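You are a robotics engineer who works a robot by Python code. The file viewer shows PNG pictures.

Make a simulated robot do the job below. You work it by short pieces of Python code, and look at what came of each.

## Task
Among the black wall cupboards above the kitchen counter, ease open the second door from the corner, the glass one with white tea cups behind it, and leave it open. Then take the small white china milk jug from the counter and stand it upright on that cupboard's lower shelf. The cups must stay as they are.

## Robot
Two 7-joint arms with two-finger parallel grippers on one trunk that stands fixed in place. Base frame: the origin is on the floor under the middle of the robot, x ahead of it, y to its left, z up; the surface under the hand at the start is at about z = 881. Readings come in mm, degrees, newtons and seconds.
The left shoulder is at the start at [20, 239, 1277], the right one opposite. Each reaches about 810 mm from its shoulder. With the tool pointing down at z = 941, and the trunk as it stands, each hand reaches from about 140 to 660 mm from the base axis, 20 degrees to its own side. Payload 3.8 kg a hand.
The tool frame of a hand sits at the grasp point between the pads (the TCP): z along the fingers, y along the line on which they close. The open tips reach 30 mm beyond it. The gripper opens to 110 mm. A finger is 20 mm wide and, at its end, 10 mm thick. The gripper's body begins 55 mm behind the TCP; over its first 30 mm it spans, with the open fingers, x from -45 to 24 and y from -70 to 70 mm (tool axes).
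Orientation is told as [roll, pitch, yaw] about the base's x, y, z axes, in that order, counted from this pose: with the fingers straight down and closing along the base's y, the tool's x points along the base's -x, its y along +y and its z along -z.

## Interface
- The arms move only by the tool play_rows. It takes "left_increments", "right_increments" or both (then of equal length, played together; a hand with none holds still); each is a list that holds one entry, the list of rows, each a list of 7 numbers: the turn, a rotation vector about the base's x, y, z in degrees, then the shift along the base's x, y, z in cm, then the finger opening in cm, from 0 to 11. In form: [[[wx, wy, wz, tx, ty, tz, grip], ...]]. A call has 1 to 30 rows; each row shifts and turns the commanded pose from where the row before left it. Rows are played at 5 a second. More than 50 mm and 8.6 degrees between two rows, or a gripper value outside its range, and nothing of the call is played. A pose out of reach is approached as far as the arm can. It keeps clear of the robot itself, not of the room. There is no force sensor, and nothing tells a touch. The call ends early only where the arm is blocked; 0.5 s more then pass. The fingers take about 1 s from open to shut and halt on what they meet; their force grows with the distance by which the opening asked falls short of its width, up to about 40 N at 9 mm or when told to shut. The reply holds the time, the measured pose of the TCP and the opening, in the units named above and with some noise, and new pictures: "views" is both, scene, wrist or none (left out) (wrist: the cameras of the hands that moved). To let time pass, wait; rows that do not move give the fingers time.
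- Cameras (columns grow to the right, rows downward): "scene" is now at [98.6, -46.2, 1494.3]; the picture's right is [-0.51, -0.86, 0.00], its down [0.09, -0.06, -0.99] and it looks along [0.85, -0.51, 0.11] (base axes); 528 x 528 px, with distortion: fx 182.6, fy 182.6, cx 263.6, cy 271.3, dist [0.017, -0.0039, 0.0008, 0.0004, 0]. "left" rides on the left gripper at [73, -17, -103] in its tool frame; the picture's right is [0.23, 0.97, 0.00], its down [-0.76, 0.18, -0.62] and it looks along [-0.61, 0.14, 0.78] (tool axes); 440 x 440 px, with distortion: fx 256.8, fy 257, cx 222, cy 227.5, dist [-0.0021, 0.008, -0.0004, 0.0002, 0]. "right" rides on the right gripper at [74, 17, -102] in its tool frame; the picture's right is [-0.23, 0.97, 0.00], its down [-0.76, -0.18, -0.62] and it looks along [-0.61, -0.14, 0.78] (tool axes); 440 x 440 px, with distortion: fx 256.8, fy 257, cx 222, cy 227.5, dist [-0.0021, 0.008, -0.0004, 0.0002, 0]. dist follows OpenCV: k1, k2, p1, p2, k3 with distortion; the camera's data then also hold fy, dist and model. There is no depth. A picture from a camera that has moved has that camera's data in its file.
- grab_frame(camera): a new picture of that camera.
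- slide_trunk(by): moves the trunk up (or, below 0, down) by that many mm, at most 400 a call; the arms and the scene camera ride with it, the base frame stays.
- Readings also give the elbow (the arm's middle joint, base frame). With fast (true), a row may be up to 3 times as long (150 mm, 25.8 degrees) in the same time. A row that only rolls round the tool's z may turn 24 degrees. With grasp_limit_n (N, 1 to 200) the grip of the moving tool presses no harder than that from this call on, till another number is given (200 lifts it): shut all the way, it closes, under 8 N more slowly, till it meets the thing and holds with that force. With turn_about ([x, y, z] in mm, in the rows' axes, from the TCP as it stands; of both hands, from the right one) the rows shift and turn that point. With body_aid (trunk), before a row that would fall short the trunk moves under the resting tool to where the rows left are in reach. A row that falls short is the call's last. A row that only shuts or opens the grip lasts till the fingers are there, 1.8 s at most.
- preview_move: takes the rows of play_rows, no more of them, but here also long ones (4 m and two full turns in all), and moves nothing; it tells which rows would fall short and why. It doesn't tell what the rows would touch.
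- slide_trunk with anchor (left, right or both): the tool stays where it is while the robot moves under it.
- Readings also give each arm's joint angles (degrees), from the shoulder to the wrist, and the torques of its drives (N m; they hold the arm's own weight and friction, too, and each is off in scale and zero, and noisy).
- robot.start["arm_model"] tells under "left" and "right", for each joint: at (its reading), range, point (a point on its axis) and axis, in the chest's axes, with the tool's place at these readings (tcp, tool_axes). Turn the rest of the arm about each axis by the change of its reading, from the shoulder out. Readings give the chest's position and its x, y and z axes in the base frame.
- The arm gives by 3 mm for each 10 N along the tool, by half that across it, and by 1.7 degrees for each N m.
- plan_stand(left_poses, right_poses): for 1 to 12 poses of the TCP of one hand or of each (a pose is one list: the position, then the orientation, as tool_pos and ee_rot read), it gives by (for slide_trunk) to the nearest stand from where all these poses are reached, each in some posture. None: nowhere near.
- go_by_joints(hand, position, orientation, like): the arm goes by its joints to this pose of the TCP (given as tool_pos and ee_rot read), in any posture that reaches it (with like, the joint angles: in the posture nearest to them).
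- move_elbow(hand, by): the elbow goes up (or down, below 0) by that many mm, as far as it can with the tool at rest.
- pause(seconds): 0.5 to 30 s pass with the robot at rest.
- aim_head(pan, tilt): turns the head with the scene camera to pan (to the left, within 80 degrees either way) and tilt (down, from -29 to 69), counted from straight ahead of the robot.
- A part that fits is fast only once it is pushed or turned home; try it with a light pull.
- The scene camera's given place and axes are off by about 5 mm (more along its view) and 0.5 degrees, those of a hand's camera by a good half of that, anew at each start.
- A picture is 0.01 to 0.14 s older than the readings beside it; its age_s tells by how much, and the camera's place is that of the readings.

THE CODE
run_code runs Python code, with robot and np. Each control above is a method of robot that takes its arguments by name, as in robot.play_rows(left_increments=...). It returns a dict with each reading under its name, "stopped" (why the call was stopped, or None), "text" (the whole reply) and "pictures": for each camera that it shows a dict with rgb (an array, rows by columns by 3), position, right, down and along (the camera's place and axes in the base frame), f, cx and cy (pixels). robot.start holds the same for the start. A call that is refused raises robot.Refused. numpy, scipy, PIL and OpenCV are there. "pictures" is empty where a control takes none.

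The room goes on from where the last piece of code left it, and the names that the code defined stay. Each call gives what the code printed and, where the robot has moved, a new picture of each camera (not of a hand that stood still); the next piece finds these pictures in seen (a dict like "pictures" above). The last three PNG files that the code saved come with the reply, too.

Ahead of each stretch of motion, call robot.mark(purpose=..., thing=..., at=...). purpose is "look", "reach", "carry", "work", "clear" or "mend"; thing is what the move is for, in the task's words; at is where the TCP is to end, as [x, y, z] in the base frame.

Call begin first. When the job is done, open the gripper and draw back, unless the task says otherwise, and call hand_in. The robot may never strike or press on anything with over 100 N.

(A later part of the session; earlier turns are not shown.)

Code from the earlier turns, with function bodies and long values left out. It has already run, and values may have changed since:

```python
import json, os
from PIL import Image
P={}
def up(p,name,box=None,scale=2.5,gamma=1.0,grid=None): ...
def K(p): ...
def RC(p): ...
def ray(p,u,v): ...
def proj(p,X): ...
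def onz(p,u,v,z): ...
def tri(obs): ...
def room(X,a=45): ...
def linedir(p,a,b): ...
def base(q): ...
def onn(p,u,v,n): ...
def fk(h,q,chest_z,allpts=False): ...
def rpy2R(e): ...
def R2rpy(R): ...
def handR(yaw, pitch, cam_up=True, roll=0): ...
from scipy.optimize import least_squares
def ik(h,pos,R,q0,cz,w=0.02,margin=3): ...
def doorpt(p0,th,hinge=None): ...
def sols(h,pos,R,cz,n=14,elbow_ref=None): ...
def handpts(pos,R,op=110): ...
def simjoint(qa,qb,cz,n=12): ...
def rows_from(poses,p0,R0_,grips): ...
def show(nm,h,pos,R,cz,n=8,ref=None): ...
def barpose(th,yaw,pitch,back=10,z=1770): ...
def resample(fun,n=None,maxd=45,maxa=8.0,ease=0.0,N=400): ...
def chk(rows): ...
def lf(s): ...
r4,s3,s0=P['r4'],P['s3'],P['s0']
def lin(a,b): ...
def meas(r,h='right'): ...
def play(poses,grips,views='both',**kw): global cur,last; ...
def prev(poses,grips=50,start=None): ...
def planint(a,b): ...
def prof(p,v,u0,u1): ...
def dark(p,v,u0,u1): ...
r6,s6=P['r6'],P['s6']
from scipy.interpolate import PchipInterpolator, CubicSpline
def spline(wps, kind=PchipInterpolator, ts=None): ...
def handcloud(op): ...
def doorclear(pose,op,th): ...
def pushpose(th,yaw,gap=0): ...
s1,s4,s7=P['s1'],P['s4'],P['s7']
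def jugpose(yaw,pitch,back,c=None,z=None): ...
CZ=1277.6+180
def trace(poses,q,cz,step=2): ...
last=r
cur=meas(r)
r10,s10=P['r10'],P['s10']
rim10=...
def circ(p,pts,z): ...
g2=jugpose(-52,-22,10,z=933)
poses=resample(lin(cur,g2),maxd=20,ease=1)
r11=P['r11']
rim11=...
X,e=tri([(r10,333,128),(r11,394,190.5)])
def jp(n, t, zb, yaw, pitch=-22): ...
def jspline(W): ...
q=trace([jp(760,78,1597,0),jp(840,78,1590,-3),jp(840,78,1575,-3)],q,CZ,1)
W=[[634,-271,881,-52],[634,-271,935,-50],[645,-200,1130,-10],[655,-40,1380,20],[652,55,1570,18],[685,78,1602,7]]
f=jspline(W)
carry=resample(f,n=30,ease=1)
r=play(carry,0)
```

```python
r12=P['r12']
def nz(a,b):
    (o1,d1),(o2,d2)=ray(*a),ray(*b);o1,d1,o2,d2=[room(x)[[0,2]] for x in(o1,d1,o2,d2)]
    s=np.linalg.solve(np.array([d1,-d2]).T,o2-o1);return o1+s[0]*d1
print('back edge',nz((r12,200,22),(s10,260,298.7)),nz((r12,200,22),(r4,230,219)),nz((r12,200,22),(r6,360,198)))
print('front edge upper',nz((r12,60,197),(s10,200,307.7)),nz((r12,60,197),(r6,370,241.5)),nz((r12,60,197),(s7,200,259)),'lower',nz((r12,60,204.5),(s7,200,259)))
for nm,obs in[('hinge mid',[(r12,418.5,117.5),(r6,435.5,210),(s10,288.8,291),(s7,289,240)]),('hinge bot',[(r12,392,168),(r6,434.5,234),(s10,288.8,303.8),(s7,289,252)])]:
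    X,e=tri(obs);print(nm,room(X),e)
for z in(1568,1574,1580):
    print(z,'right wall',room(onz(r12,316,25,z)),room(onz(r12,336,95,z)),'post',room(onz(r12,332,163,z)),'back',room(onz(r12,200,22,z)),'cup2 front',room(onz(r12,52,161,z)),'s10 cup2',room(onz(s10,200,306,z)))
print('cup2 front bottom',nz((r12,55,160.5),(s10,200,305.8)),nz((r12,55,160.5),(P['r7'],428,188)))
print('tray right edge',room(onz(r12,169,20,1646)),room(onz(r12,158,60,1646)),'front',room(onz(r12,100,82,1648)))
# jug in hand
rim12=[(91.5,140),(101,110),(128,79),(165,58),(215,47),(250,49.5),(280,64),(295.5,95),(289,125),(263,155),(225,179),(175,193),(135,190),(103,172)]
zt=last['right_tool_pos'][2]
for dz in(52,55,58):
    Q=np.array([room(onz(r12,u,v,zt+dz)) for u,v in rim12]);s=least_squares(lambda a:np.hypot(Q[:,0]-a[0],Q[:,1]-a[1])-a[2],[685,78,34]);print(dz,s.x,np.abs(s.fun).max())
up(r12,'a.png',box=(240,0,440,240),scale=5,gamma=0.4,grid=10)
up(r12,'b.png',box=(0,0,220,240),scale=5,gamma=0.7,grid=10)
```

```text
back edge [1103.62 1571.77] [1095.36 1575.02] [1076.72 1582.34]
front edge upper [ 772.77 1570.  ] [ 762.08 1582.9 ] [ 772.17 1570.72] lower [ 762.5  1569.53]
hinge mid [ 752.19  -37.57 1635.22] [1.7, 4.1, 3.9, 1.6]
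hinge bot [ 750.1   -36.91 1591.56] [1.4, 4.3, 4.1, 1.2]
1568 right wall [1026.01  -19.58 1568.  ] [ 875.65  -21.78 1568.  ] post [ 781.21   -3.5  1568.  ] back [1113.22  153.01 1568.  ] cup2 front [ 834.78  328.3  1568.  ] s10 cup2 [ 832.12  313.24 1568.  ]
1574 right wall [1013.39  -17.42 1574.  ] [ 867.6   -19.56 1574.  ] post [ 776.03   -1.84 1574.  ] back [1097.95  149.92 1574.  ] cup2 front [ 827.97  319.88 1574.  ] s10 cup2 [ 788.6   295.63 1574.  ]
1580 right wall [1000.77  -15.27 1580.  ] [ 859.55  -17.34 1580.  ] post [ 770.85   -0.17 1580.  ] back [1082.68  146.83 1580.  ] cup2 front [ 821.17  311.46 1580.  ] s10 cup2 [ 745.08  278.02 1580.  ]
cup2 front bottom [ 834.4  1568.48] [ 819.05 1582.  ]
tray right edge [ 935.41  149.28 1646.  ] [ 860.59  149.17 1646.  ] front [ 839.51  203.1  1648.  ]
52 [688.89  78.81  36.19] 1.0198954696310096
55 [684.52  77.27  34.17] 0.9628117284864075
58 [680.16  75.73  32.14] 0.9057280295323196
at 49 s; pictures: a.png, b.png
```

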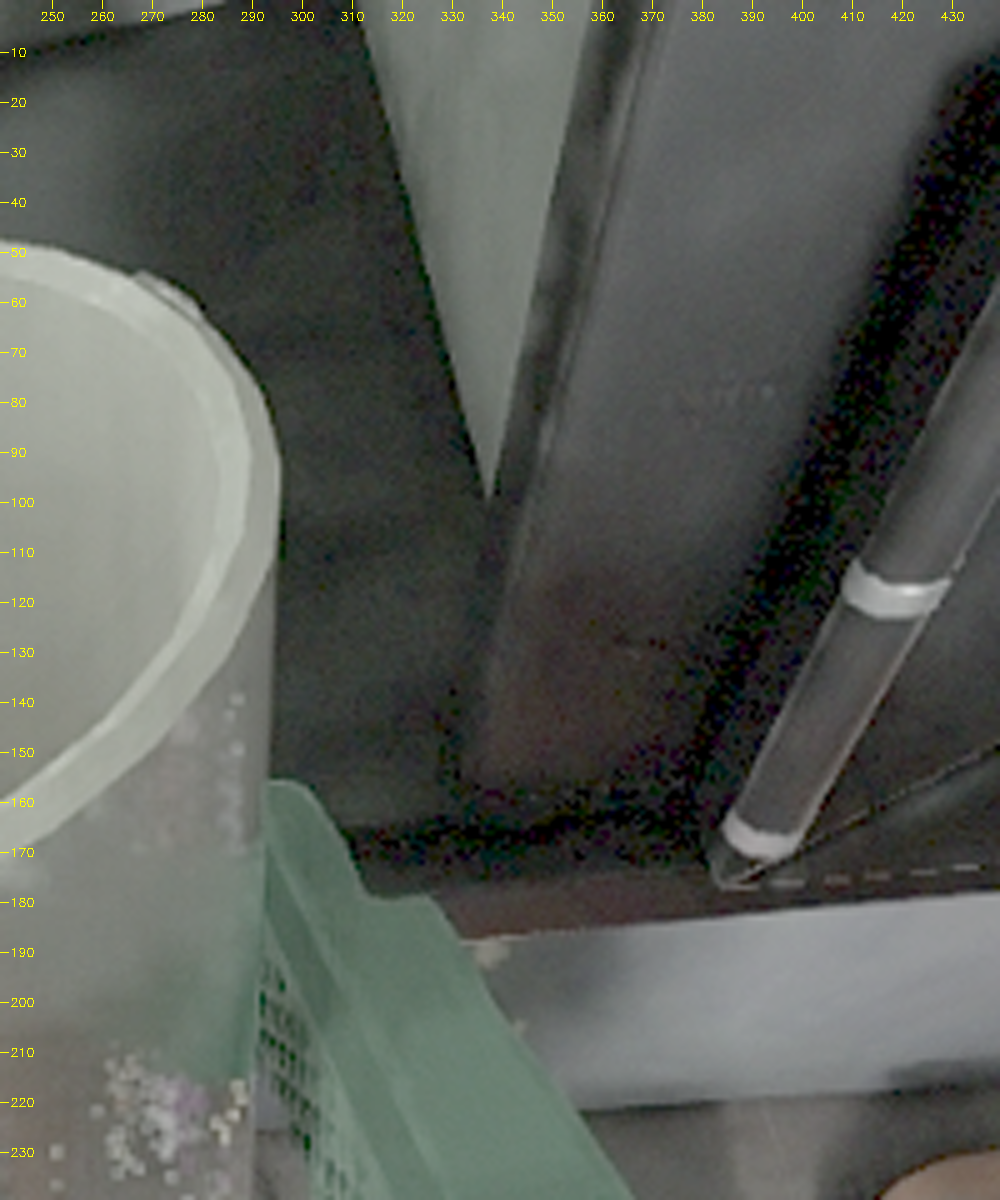

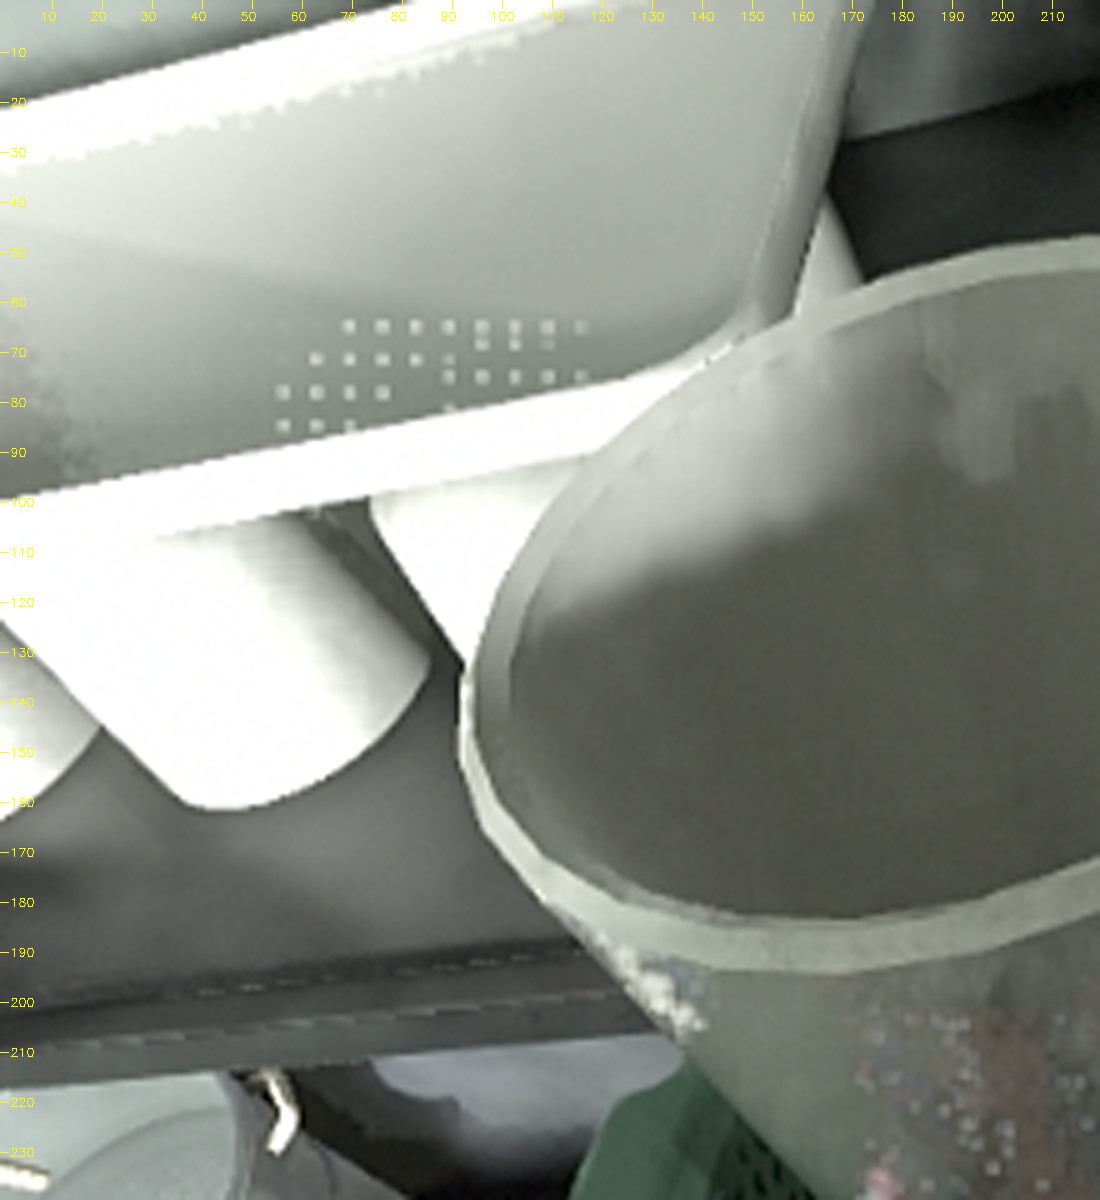

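```python
W=[[685,78,1602,7],[755,79,1601,0],[842,79,1592,-3]]
ins=resample(jspline(W),maxd=18,ease=1)
assert prev(ins,0).startswith('every')
robot.mark(purpose='carry',thing='milk jug',at=[float(x) for x in jp(842,79,1575,-3)[0]])
r=play(ins,0)
P['r13']=r['pictures']['right'];P['s13']=r['pictures']['scene']
up(P['r13'],'a.png',gamma=0.5,grid=20)
up(P['s13'],'b.png',box=(190,230,330,330),scale=9,gamma=0.5,grid=10)
```

```text
(11, np.float64(1.92), np.float64(17.1)) stopped None t 51.7 room [ 834.32   79.41 1646.8 ] err [ 1.57 -0.08 -0.95] rot err [0.05 0.09 0.31] open 66.9
 q [106.0, 36.0, -60.0, 46.7, 19.7, -78.8, -138.1] tau [17.84, -3.74, 3.52, 3.81, -0.94, 1.02, 0.1] elbow [ 485.22  -89.66 1549.6 ]
at 52 s; pictures: scene, right, a.png, b.png
```

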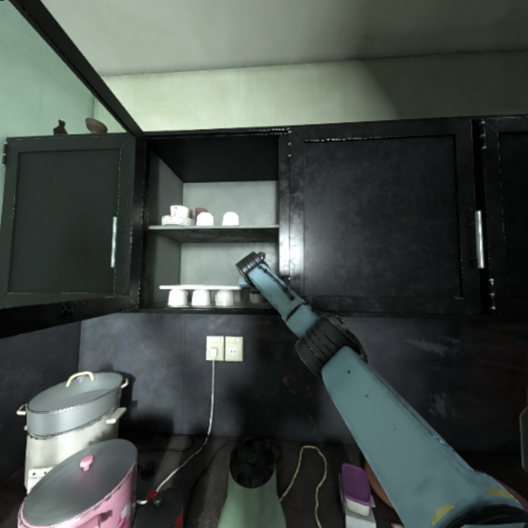

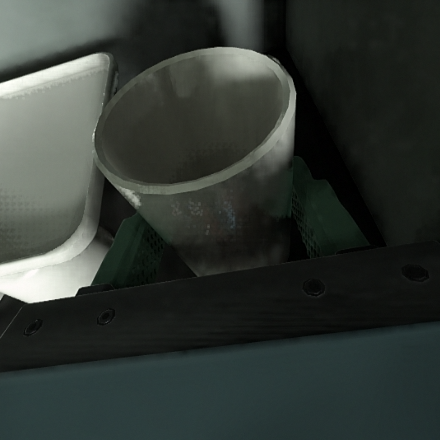

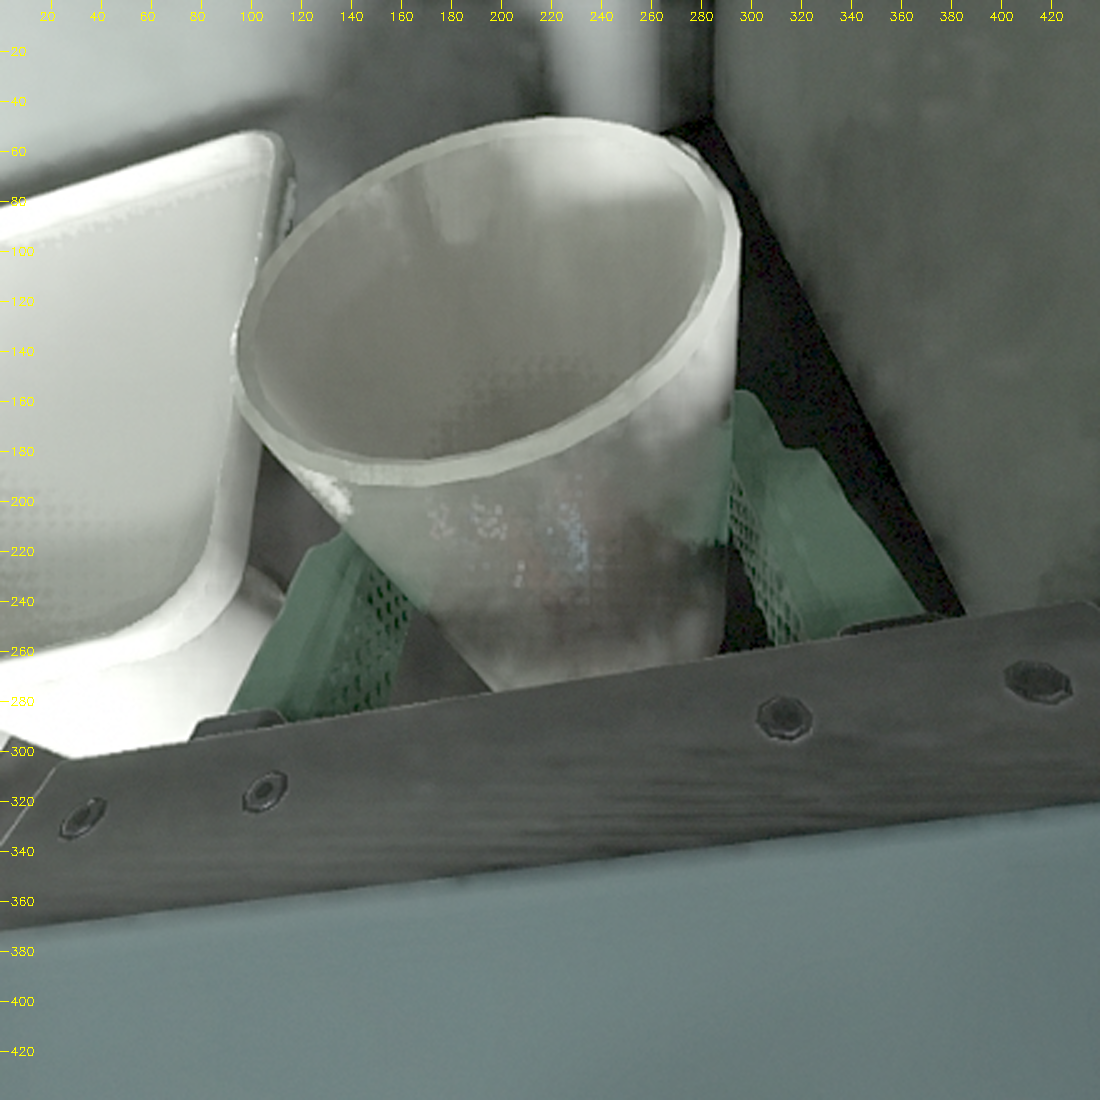

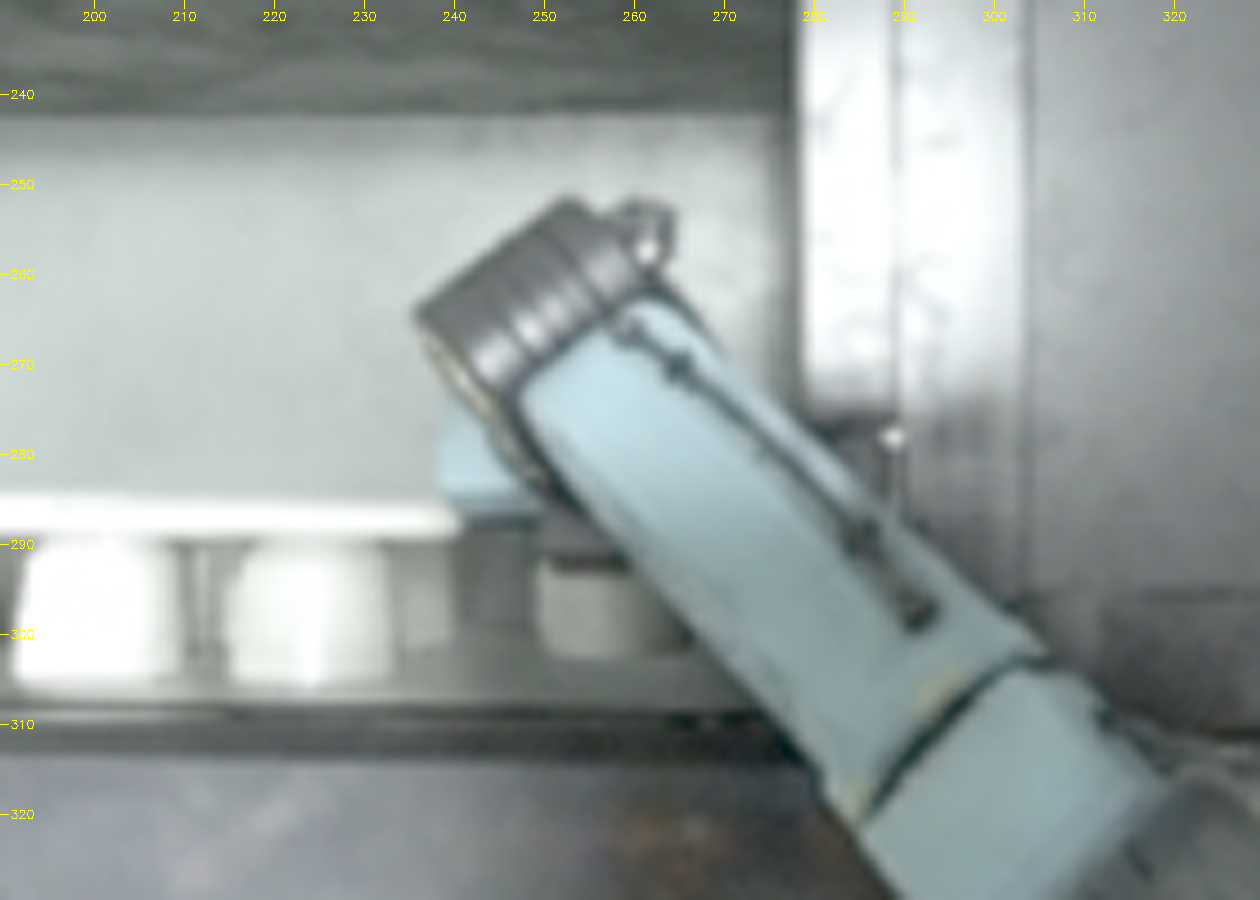

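```python
r13,s13=P['r13'],P['s13']
print('back edge',nz((r12,200,22),(r13,280,47.5)),nz((r12,250,9),(r13,284,46.5)))
print('jug base by head',onn(s13,257,302.4,810),'true z',last['right_tool_pos'][2]-56)
print('jug base by head (s12)',onn(P['s12'],254,304.7,651),'true z',1659.8-56)
for n in(820,830): print('cup base',onn(s13,224,305.7,n),onn(s13,200,305.7,n))
print('back edge head',onn(s10,260,298.7,1088),'front',onn(s10,260,308.3,768))
for u0,u1 in[(253,261),(220,228),(197,203)]:
    print(s13['rgb'][298:312,u0:u1].mean((1,2)).round())
```

```text
back edge [1099.31 1573.47] [1089.29 1578.6 ]
jug base by head [ 810.     82.17 1586.7 ] true z 1590.8
jug base by head (s12) [ 651.     76.78 1598.54] true z 1603.8
cup base [ 820.    212.62 1572.04] [ 820.    308.19 1571.55]
cup base [ 830.    215.33 1570.68] [ 830.    312.24 1570.19]
back edge head [1088.     90.85 1573.28] front [ 768.     67.62 1569.96]
[79. 79. 78. 79. 74. 54. 46. 44. 42. 39. 27. 15. 17. 12.]
[246. 246. 243. 239. 235. 234. 232. 206. 155. 130.  63.  40.  40.  34.]
[255. 255. 255. 255. 255. 255. 251. 214. 180. 135.  78. 113.  67.  42.]
at 52 s; pictures: none, as the robot has not moved
```

```python
poses=[jp(842,79,z,-3) for z in(1588,1583,1579,1576,1574.5,1573.5)]
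robot.mark(purpose='carry',thing='milk jug',at=[float(x) for x in poses[-1][0]])
r=play(poses,0)
P['r14']=r['pictures']['right'];P['s14']=r['pictures']['scene']
a=up(P['r13'],'x.png',box=(80,30,320,290),scale=3,gamma=0.5,grid=20);b=up(P['r14'],'x.png',box=(80,30,320,290),scale=3,gamma=0.5,grid=20);os.remove('x.png')
Image.fromarray(np.hstack([a,b])).save('a.png')
up(P['s14'],'b.png',box=(190,230,330,330),scale=9,gamma=0.5,grid=10)
print(P['s14']['rgb'][298:312,253:261].mean((1,2)).round())
```

```text
(6, np.float64(0.0), np.float64(5.0)) stopped None t 53.1 room [ 834.39   80.19 1631.8 ] err [1.65 0.7  2.55] rot err [-0.15 -0.13  0.6 ] open 66.9
 q [103.7, 37.5, -60.0, 49.8, 19.5, -79.0, -136.4] tau [13.9, -3.2, 3.79, 2.54, -0.15, 0.26, 0.15] elbow [ 489.25  -96.1  1533.6 ]
[41. 62. 64. 61. 59. 56. 50. 46. 39. 32. 24. 13. 15. 13.]
at 53 s; pictures: scene, right, a.png, b.png
```

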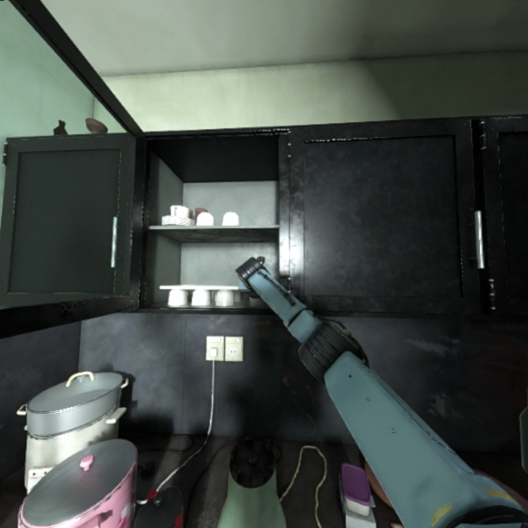

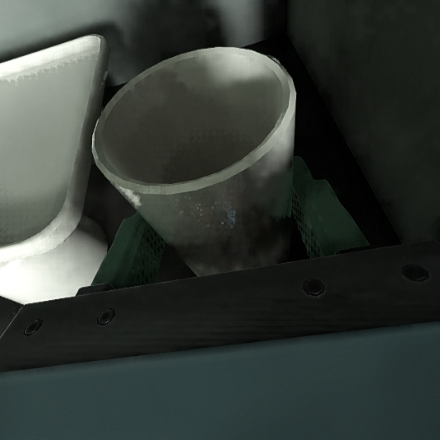

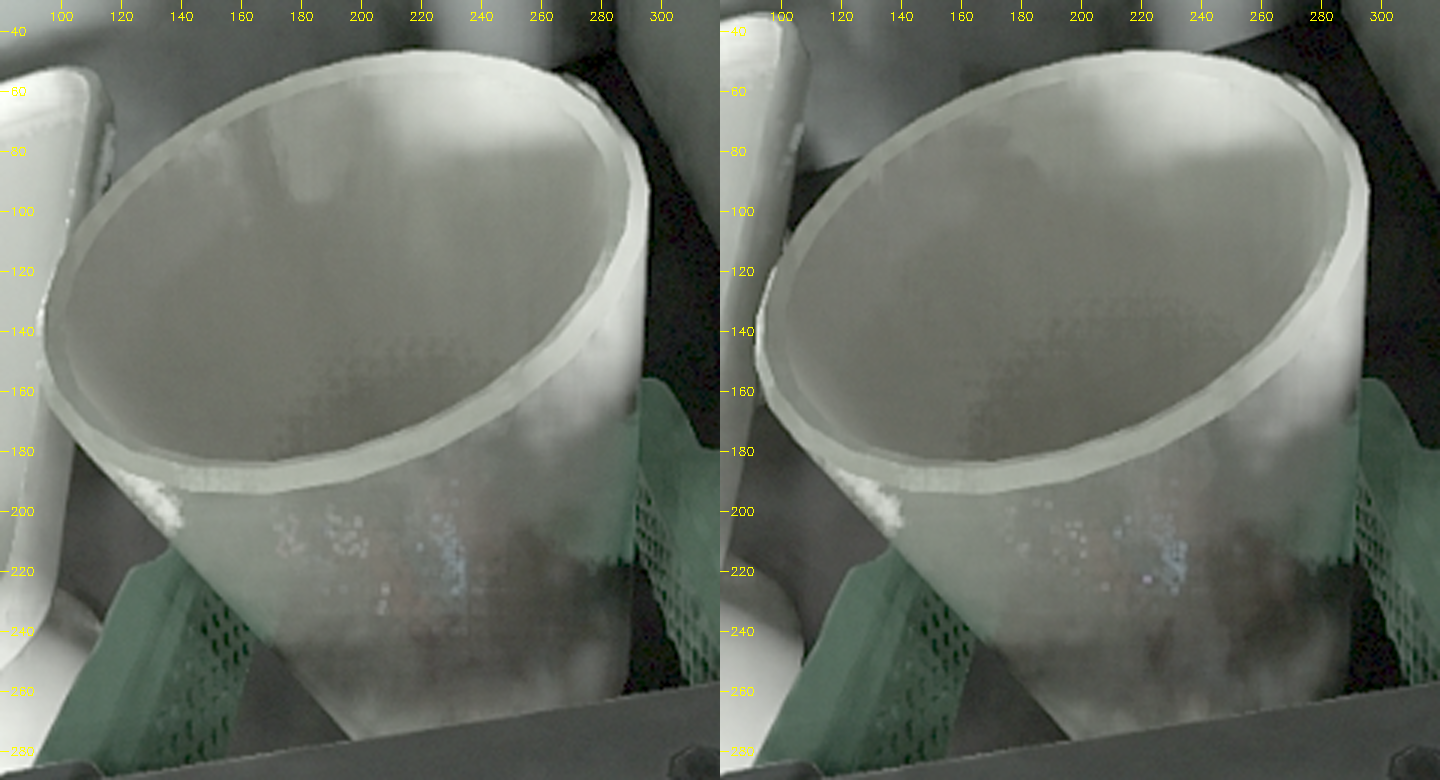

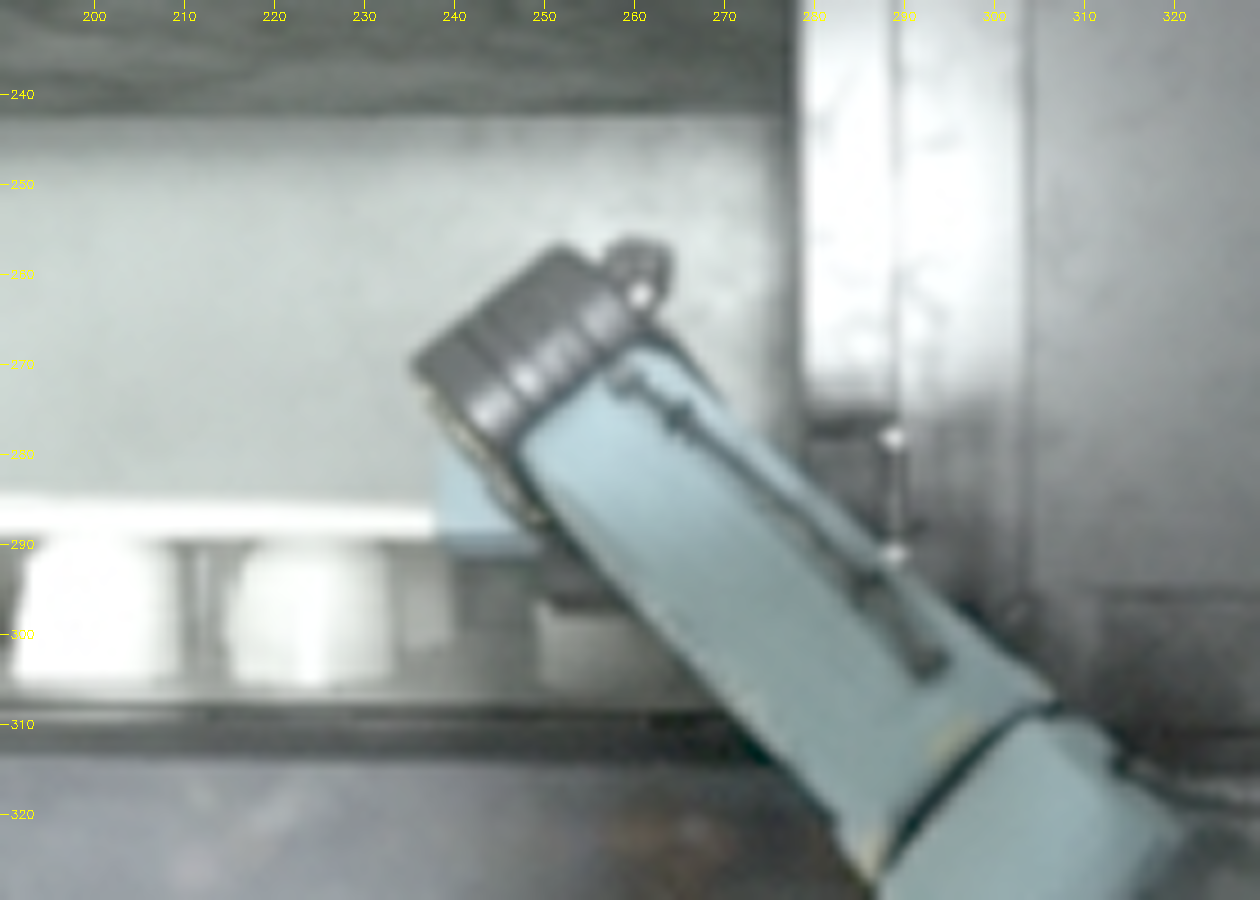

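```python
c=room(cur[0])
wps=[[*c,-3,-22],[c[0]-70,c[1]+3.5,c[2]+12,-3,-22],[690,70,1645,6,-16],[620,35,1630,15,-8]]
out=resample(spline(wps),maxd=24,ease=1)
gr=[86]*(len(out)-5)+list(np.linspace(90,110,5))
print([np.round(room(p[0])) for p in out])
assert prev(out,gr).startswith('every')
robot.mark(purpose='clear',thing='milk jug',at=[float(x) for x in out[-1][0]])
r=play([cur],86,views='none')
r=play(out,gr)
P['r15']=r['pictures']['right'];P['s15']=r['pictures']['scene']
up(P['r15'],'a.png',gamma=0.6,grid=20)
a=up(P['s10'],'x.png',box=(130,190,310,330),scale=4.5,gamma=0.6);b=up(P['s15'],'x.png',box=(130,190,310,330),scale=4.5,gamma=0.6);os.remove('x.png')
Image.fromarray(np.hstack([a,b])).save('b.png')
```

```text
[array([ 825.,   80., 1631.]), array([ 809.,   82., 1634.]), array([ 787.,   83., 1638.]), array([ 765.,   83., 1641.]), array([ 743.,   82., 1643.]), array([ 722.,   78., 1644.]), array([ 700.,   73., 1645.]), array([ 679.,   67., 1645.]), array([ 659.,   58., 1642.]), array([ 640.,   48., 1637.]), array([ 626.,   39., 1632.]), array([ 620.,   35., 1630.])]
(1, np.float64(0.0), np.float64(0.0)) stopped None t 53.7 room [ 833.96   81.18 1629.4 ] err [1.22 1.69 0.15] rot err [-0.25 -0.17  0.51] open 85.6
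 q [103.3, 37.9, -60.0, 50.6, 19.4, -79.1, -136.0] tau [17.32, -3.9, 3.65, 2.55, -0.7, 0.8, 0.01] elbow [ 491.51  -98.36 1533.4 ]
(12, np.float64(4.2), np.float64(22.1)) stopped None t 56.6 room [ 621.55   34.93 1629.7 ] err [ 1.55 -0.07 -0.3 ] rot err [-0.04 -0.09  0.3 ] open 110.1
 q [93.9, 66.7, -52.7, 121.6, 30.9, -96.7, -122.4] tau [9.33, -2.18, 4.83, -0.69, -0.82, 0.52, 0.08] elbow [ 489.6  -255.97 1484.  ]
at 57 s; pictures: scene, right, a.png, b.png
```

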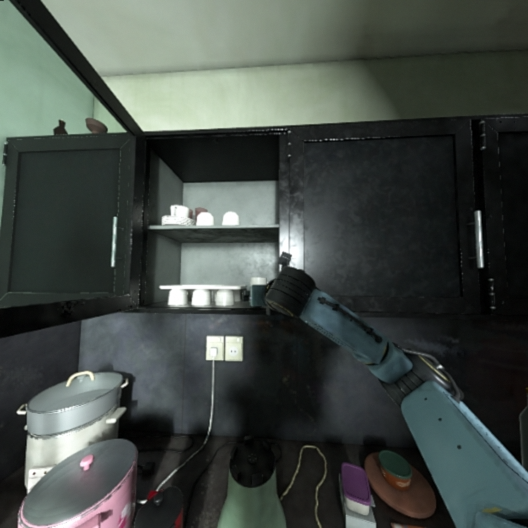

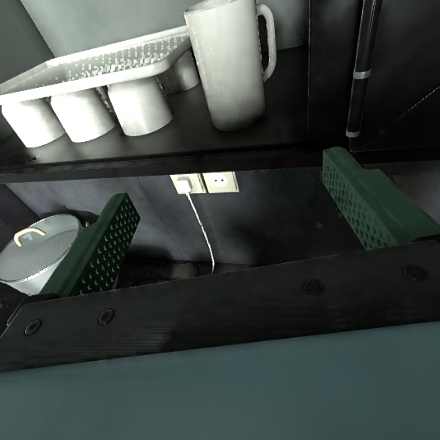

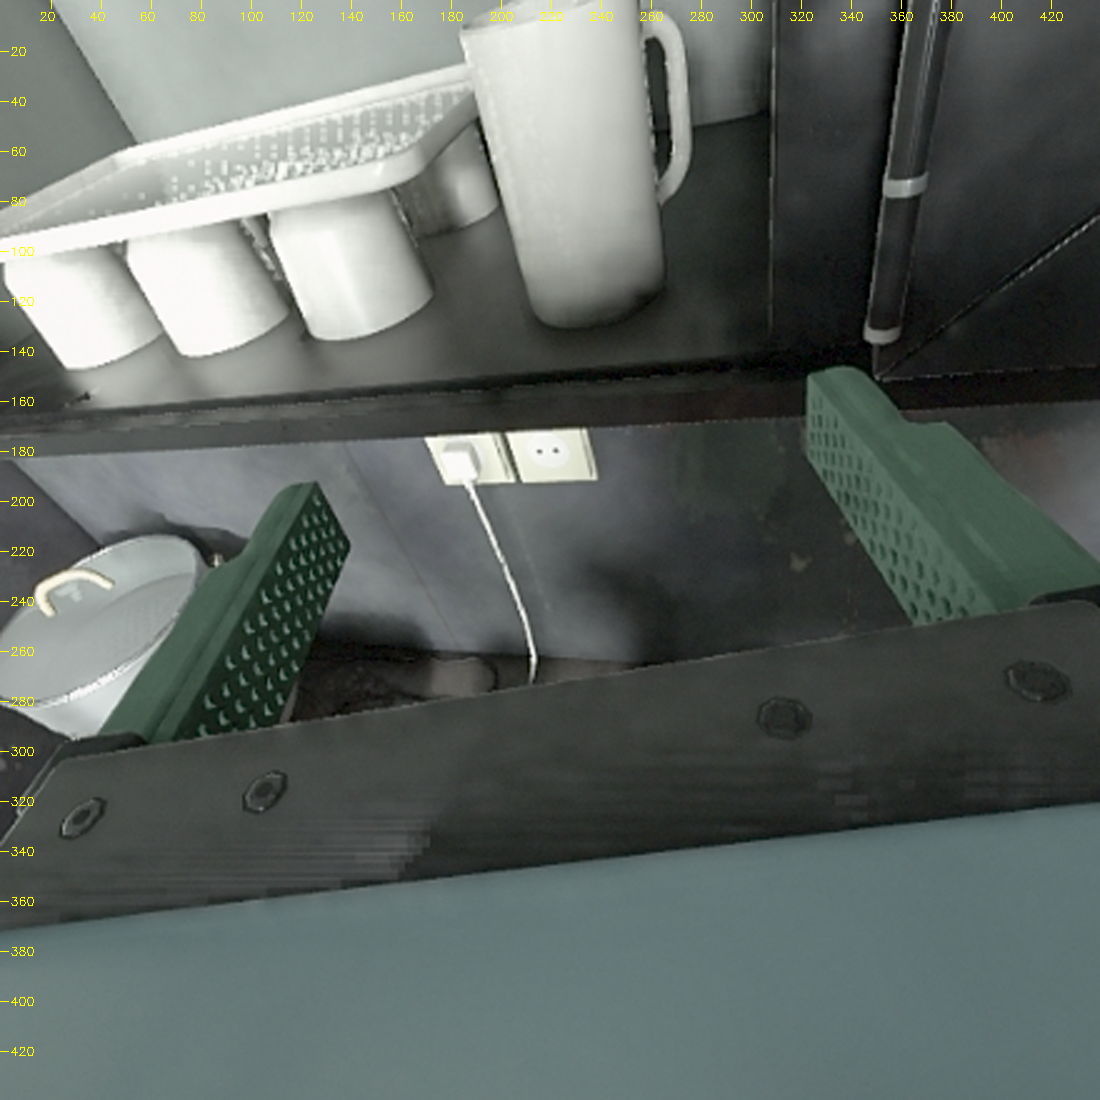

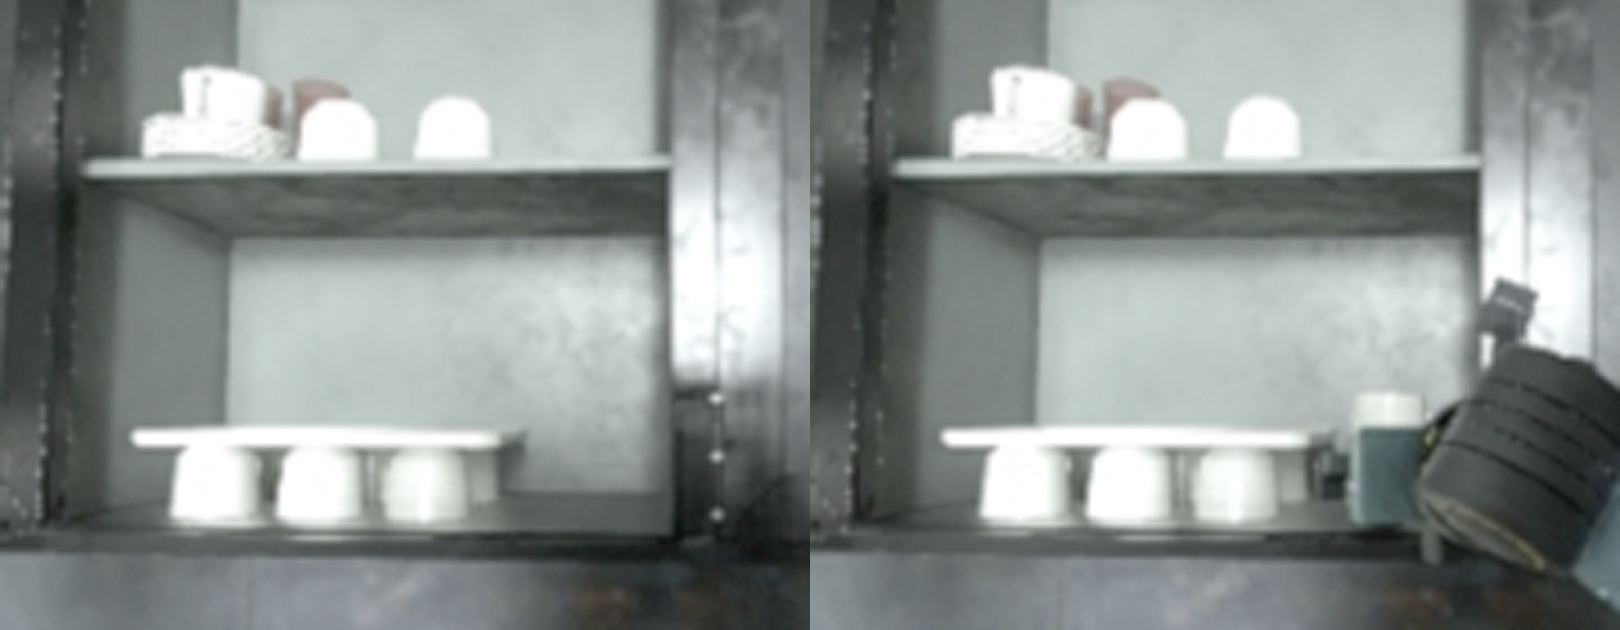

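```python
import time;time.sleep(2)
p=robot.grab_frame(camera='scene')['pictures']['scene'];h=robot.grab_frame(camera='right')['pictures']['right']
a=room(onz(p,138,136,2213));b=room(onz(p,60,57,2213))
im=p['rgb'].mean(2)
pts=[]
for u in range(20,121,20):
    col=im[:140,u];v=np.argmax(col<45);pts.append(room(onz(p,u,v,2213)))
pts=np.array(pts);d=pts[0]-pts[-1];print('door angle',np.degrees(np.arctan2(-d[0],-d[1])))
print('door change since the push',np.abs(p['rgb'][:140,:150].astype(float)-P['s9']['rgb'][:140,:150]).mean())
Q=np.array([room(onz(h,u,v,1579)) for u,v in[(212,122),(218,129),(228,131),(242,129.5),(256,123),(264,114)]])
s=least_squares(lambda a:np.hypot(Q[:,0]-a[0],Q[:,1]-a[1])-34,[845,80]);print('jug at',s.x)
up(p,'a.png',gamma=0.7,scale=2)
```

```text
door angle 95.0162285991951
door change since the push 1.3457142857142856
jug at [840.4   78.83]
at 57 s; pictures: a.png
```

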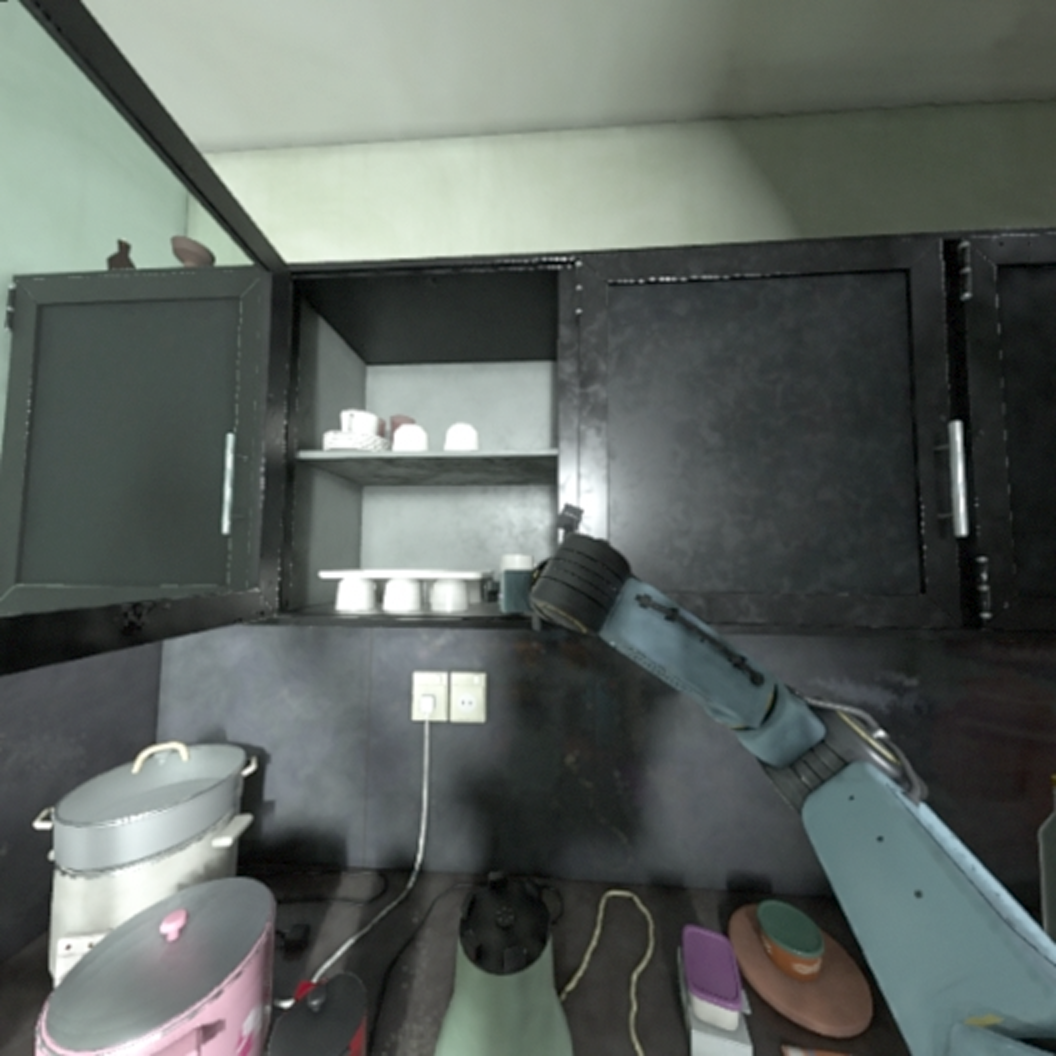

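```python
print(pts)
for a,b,z in[((23,0),(143,131.5),2213),((0,337.5),(120,311.5),1572)]:
    A,B=room(onz(p,*a,z)),room(onz(p,*b,z));d=A-B;print(A,B,np.degrees(np.arctan2(-d[0],-d[1])))
r8=P['r8'];print('frame seen at the end of the push',[room(ray(r8,u,v)[1]) for u,v in[(150,150),(241,150)]],proj(r8,[base([*doorpt((770,tt),86),1700]) for tt in(-9,42)]))
```

```text
[[ 408.09  509.24 2213.  ]
 [ 412.86  472.16 2213.  ]
 [ 451.89  475.78 2213.  ]
 [ 498.19  480.19 2213.  ]
 [ 552.86  483.42 2213.  ]
 [ 625.09  490.2  2213.  ]]
[ 408.64  503.44 2213.  ] [ 728.44  493.19 2213.  ] 91.8361741032847
[ 405.63  486.62 1572.  ] [ 669.38  503.18 1572.  ] 86.40853747128995
frame seen at the end of the push [array([-0.09,  1.  ,  0.03]), array([ 0.23,  0.97, -0.04])] [[167.02 198.39]
 [245.47 177.95]]
at 57 s; pictures: none, as the robot has not moved
```

Request:
hand_in()

```text
Handed in.
```

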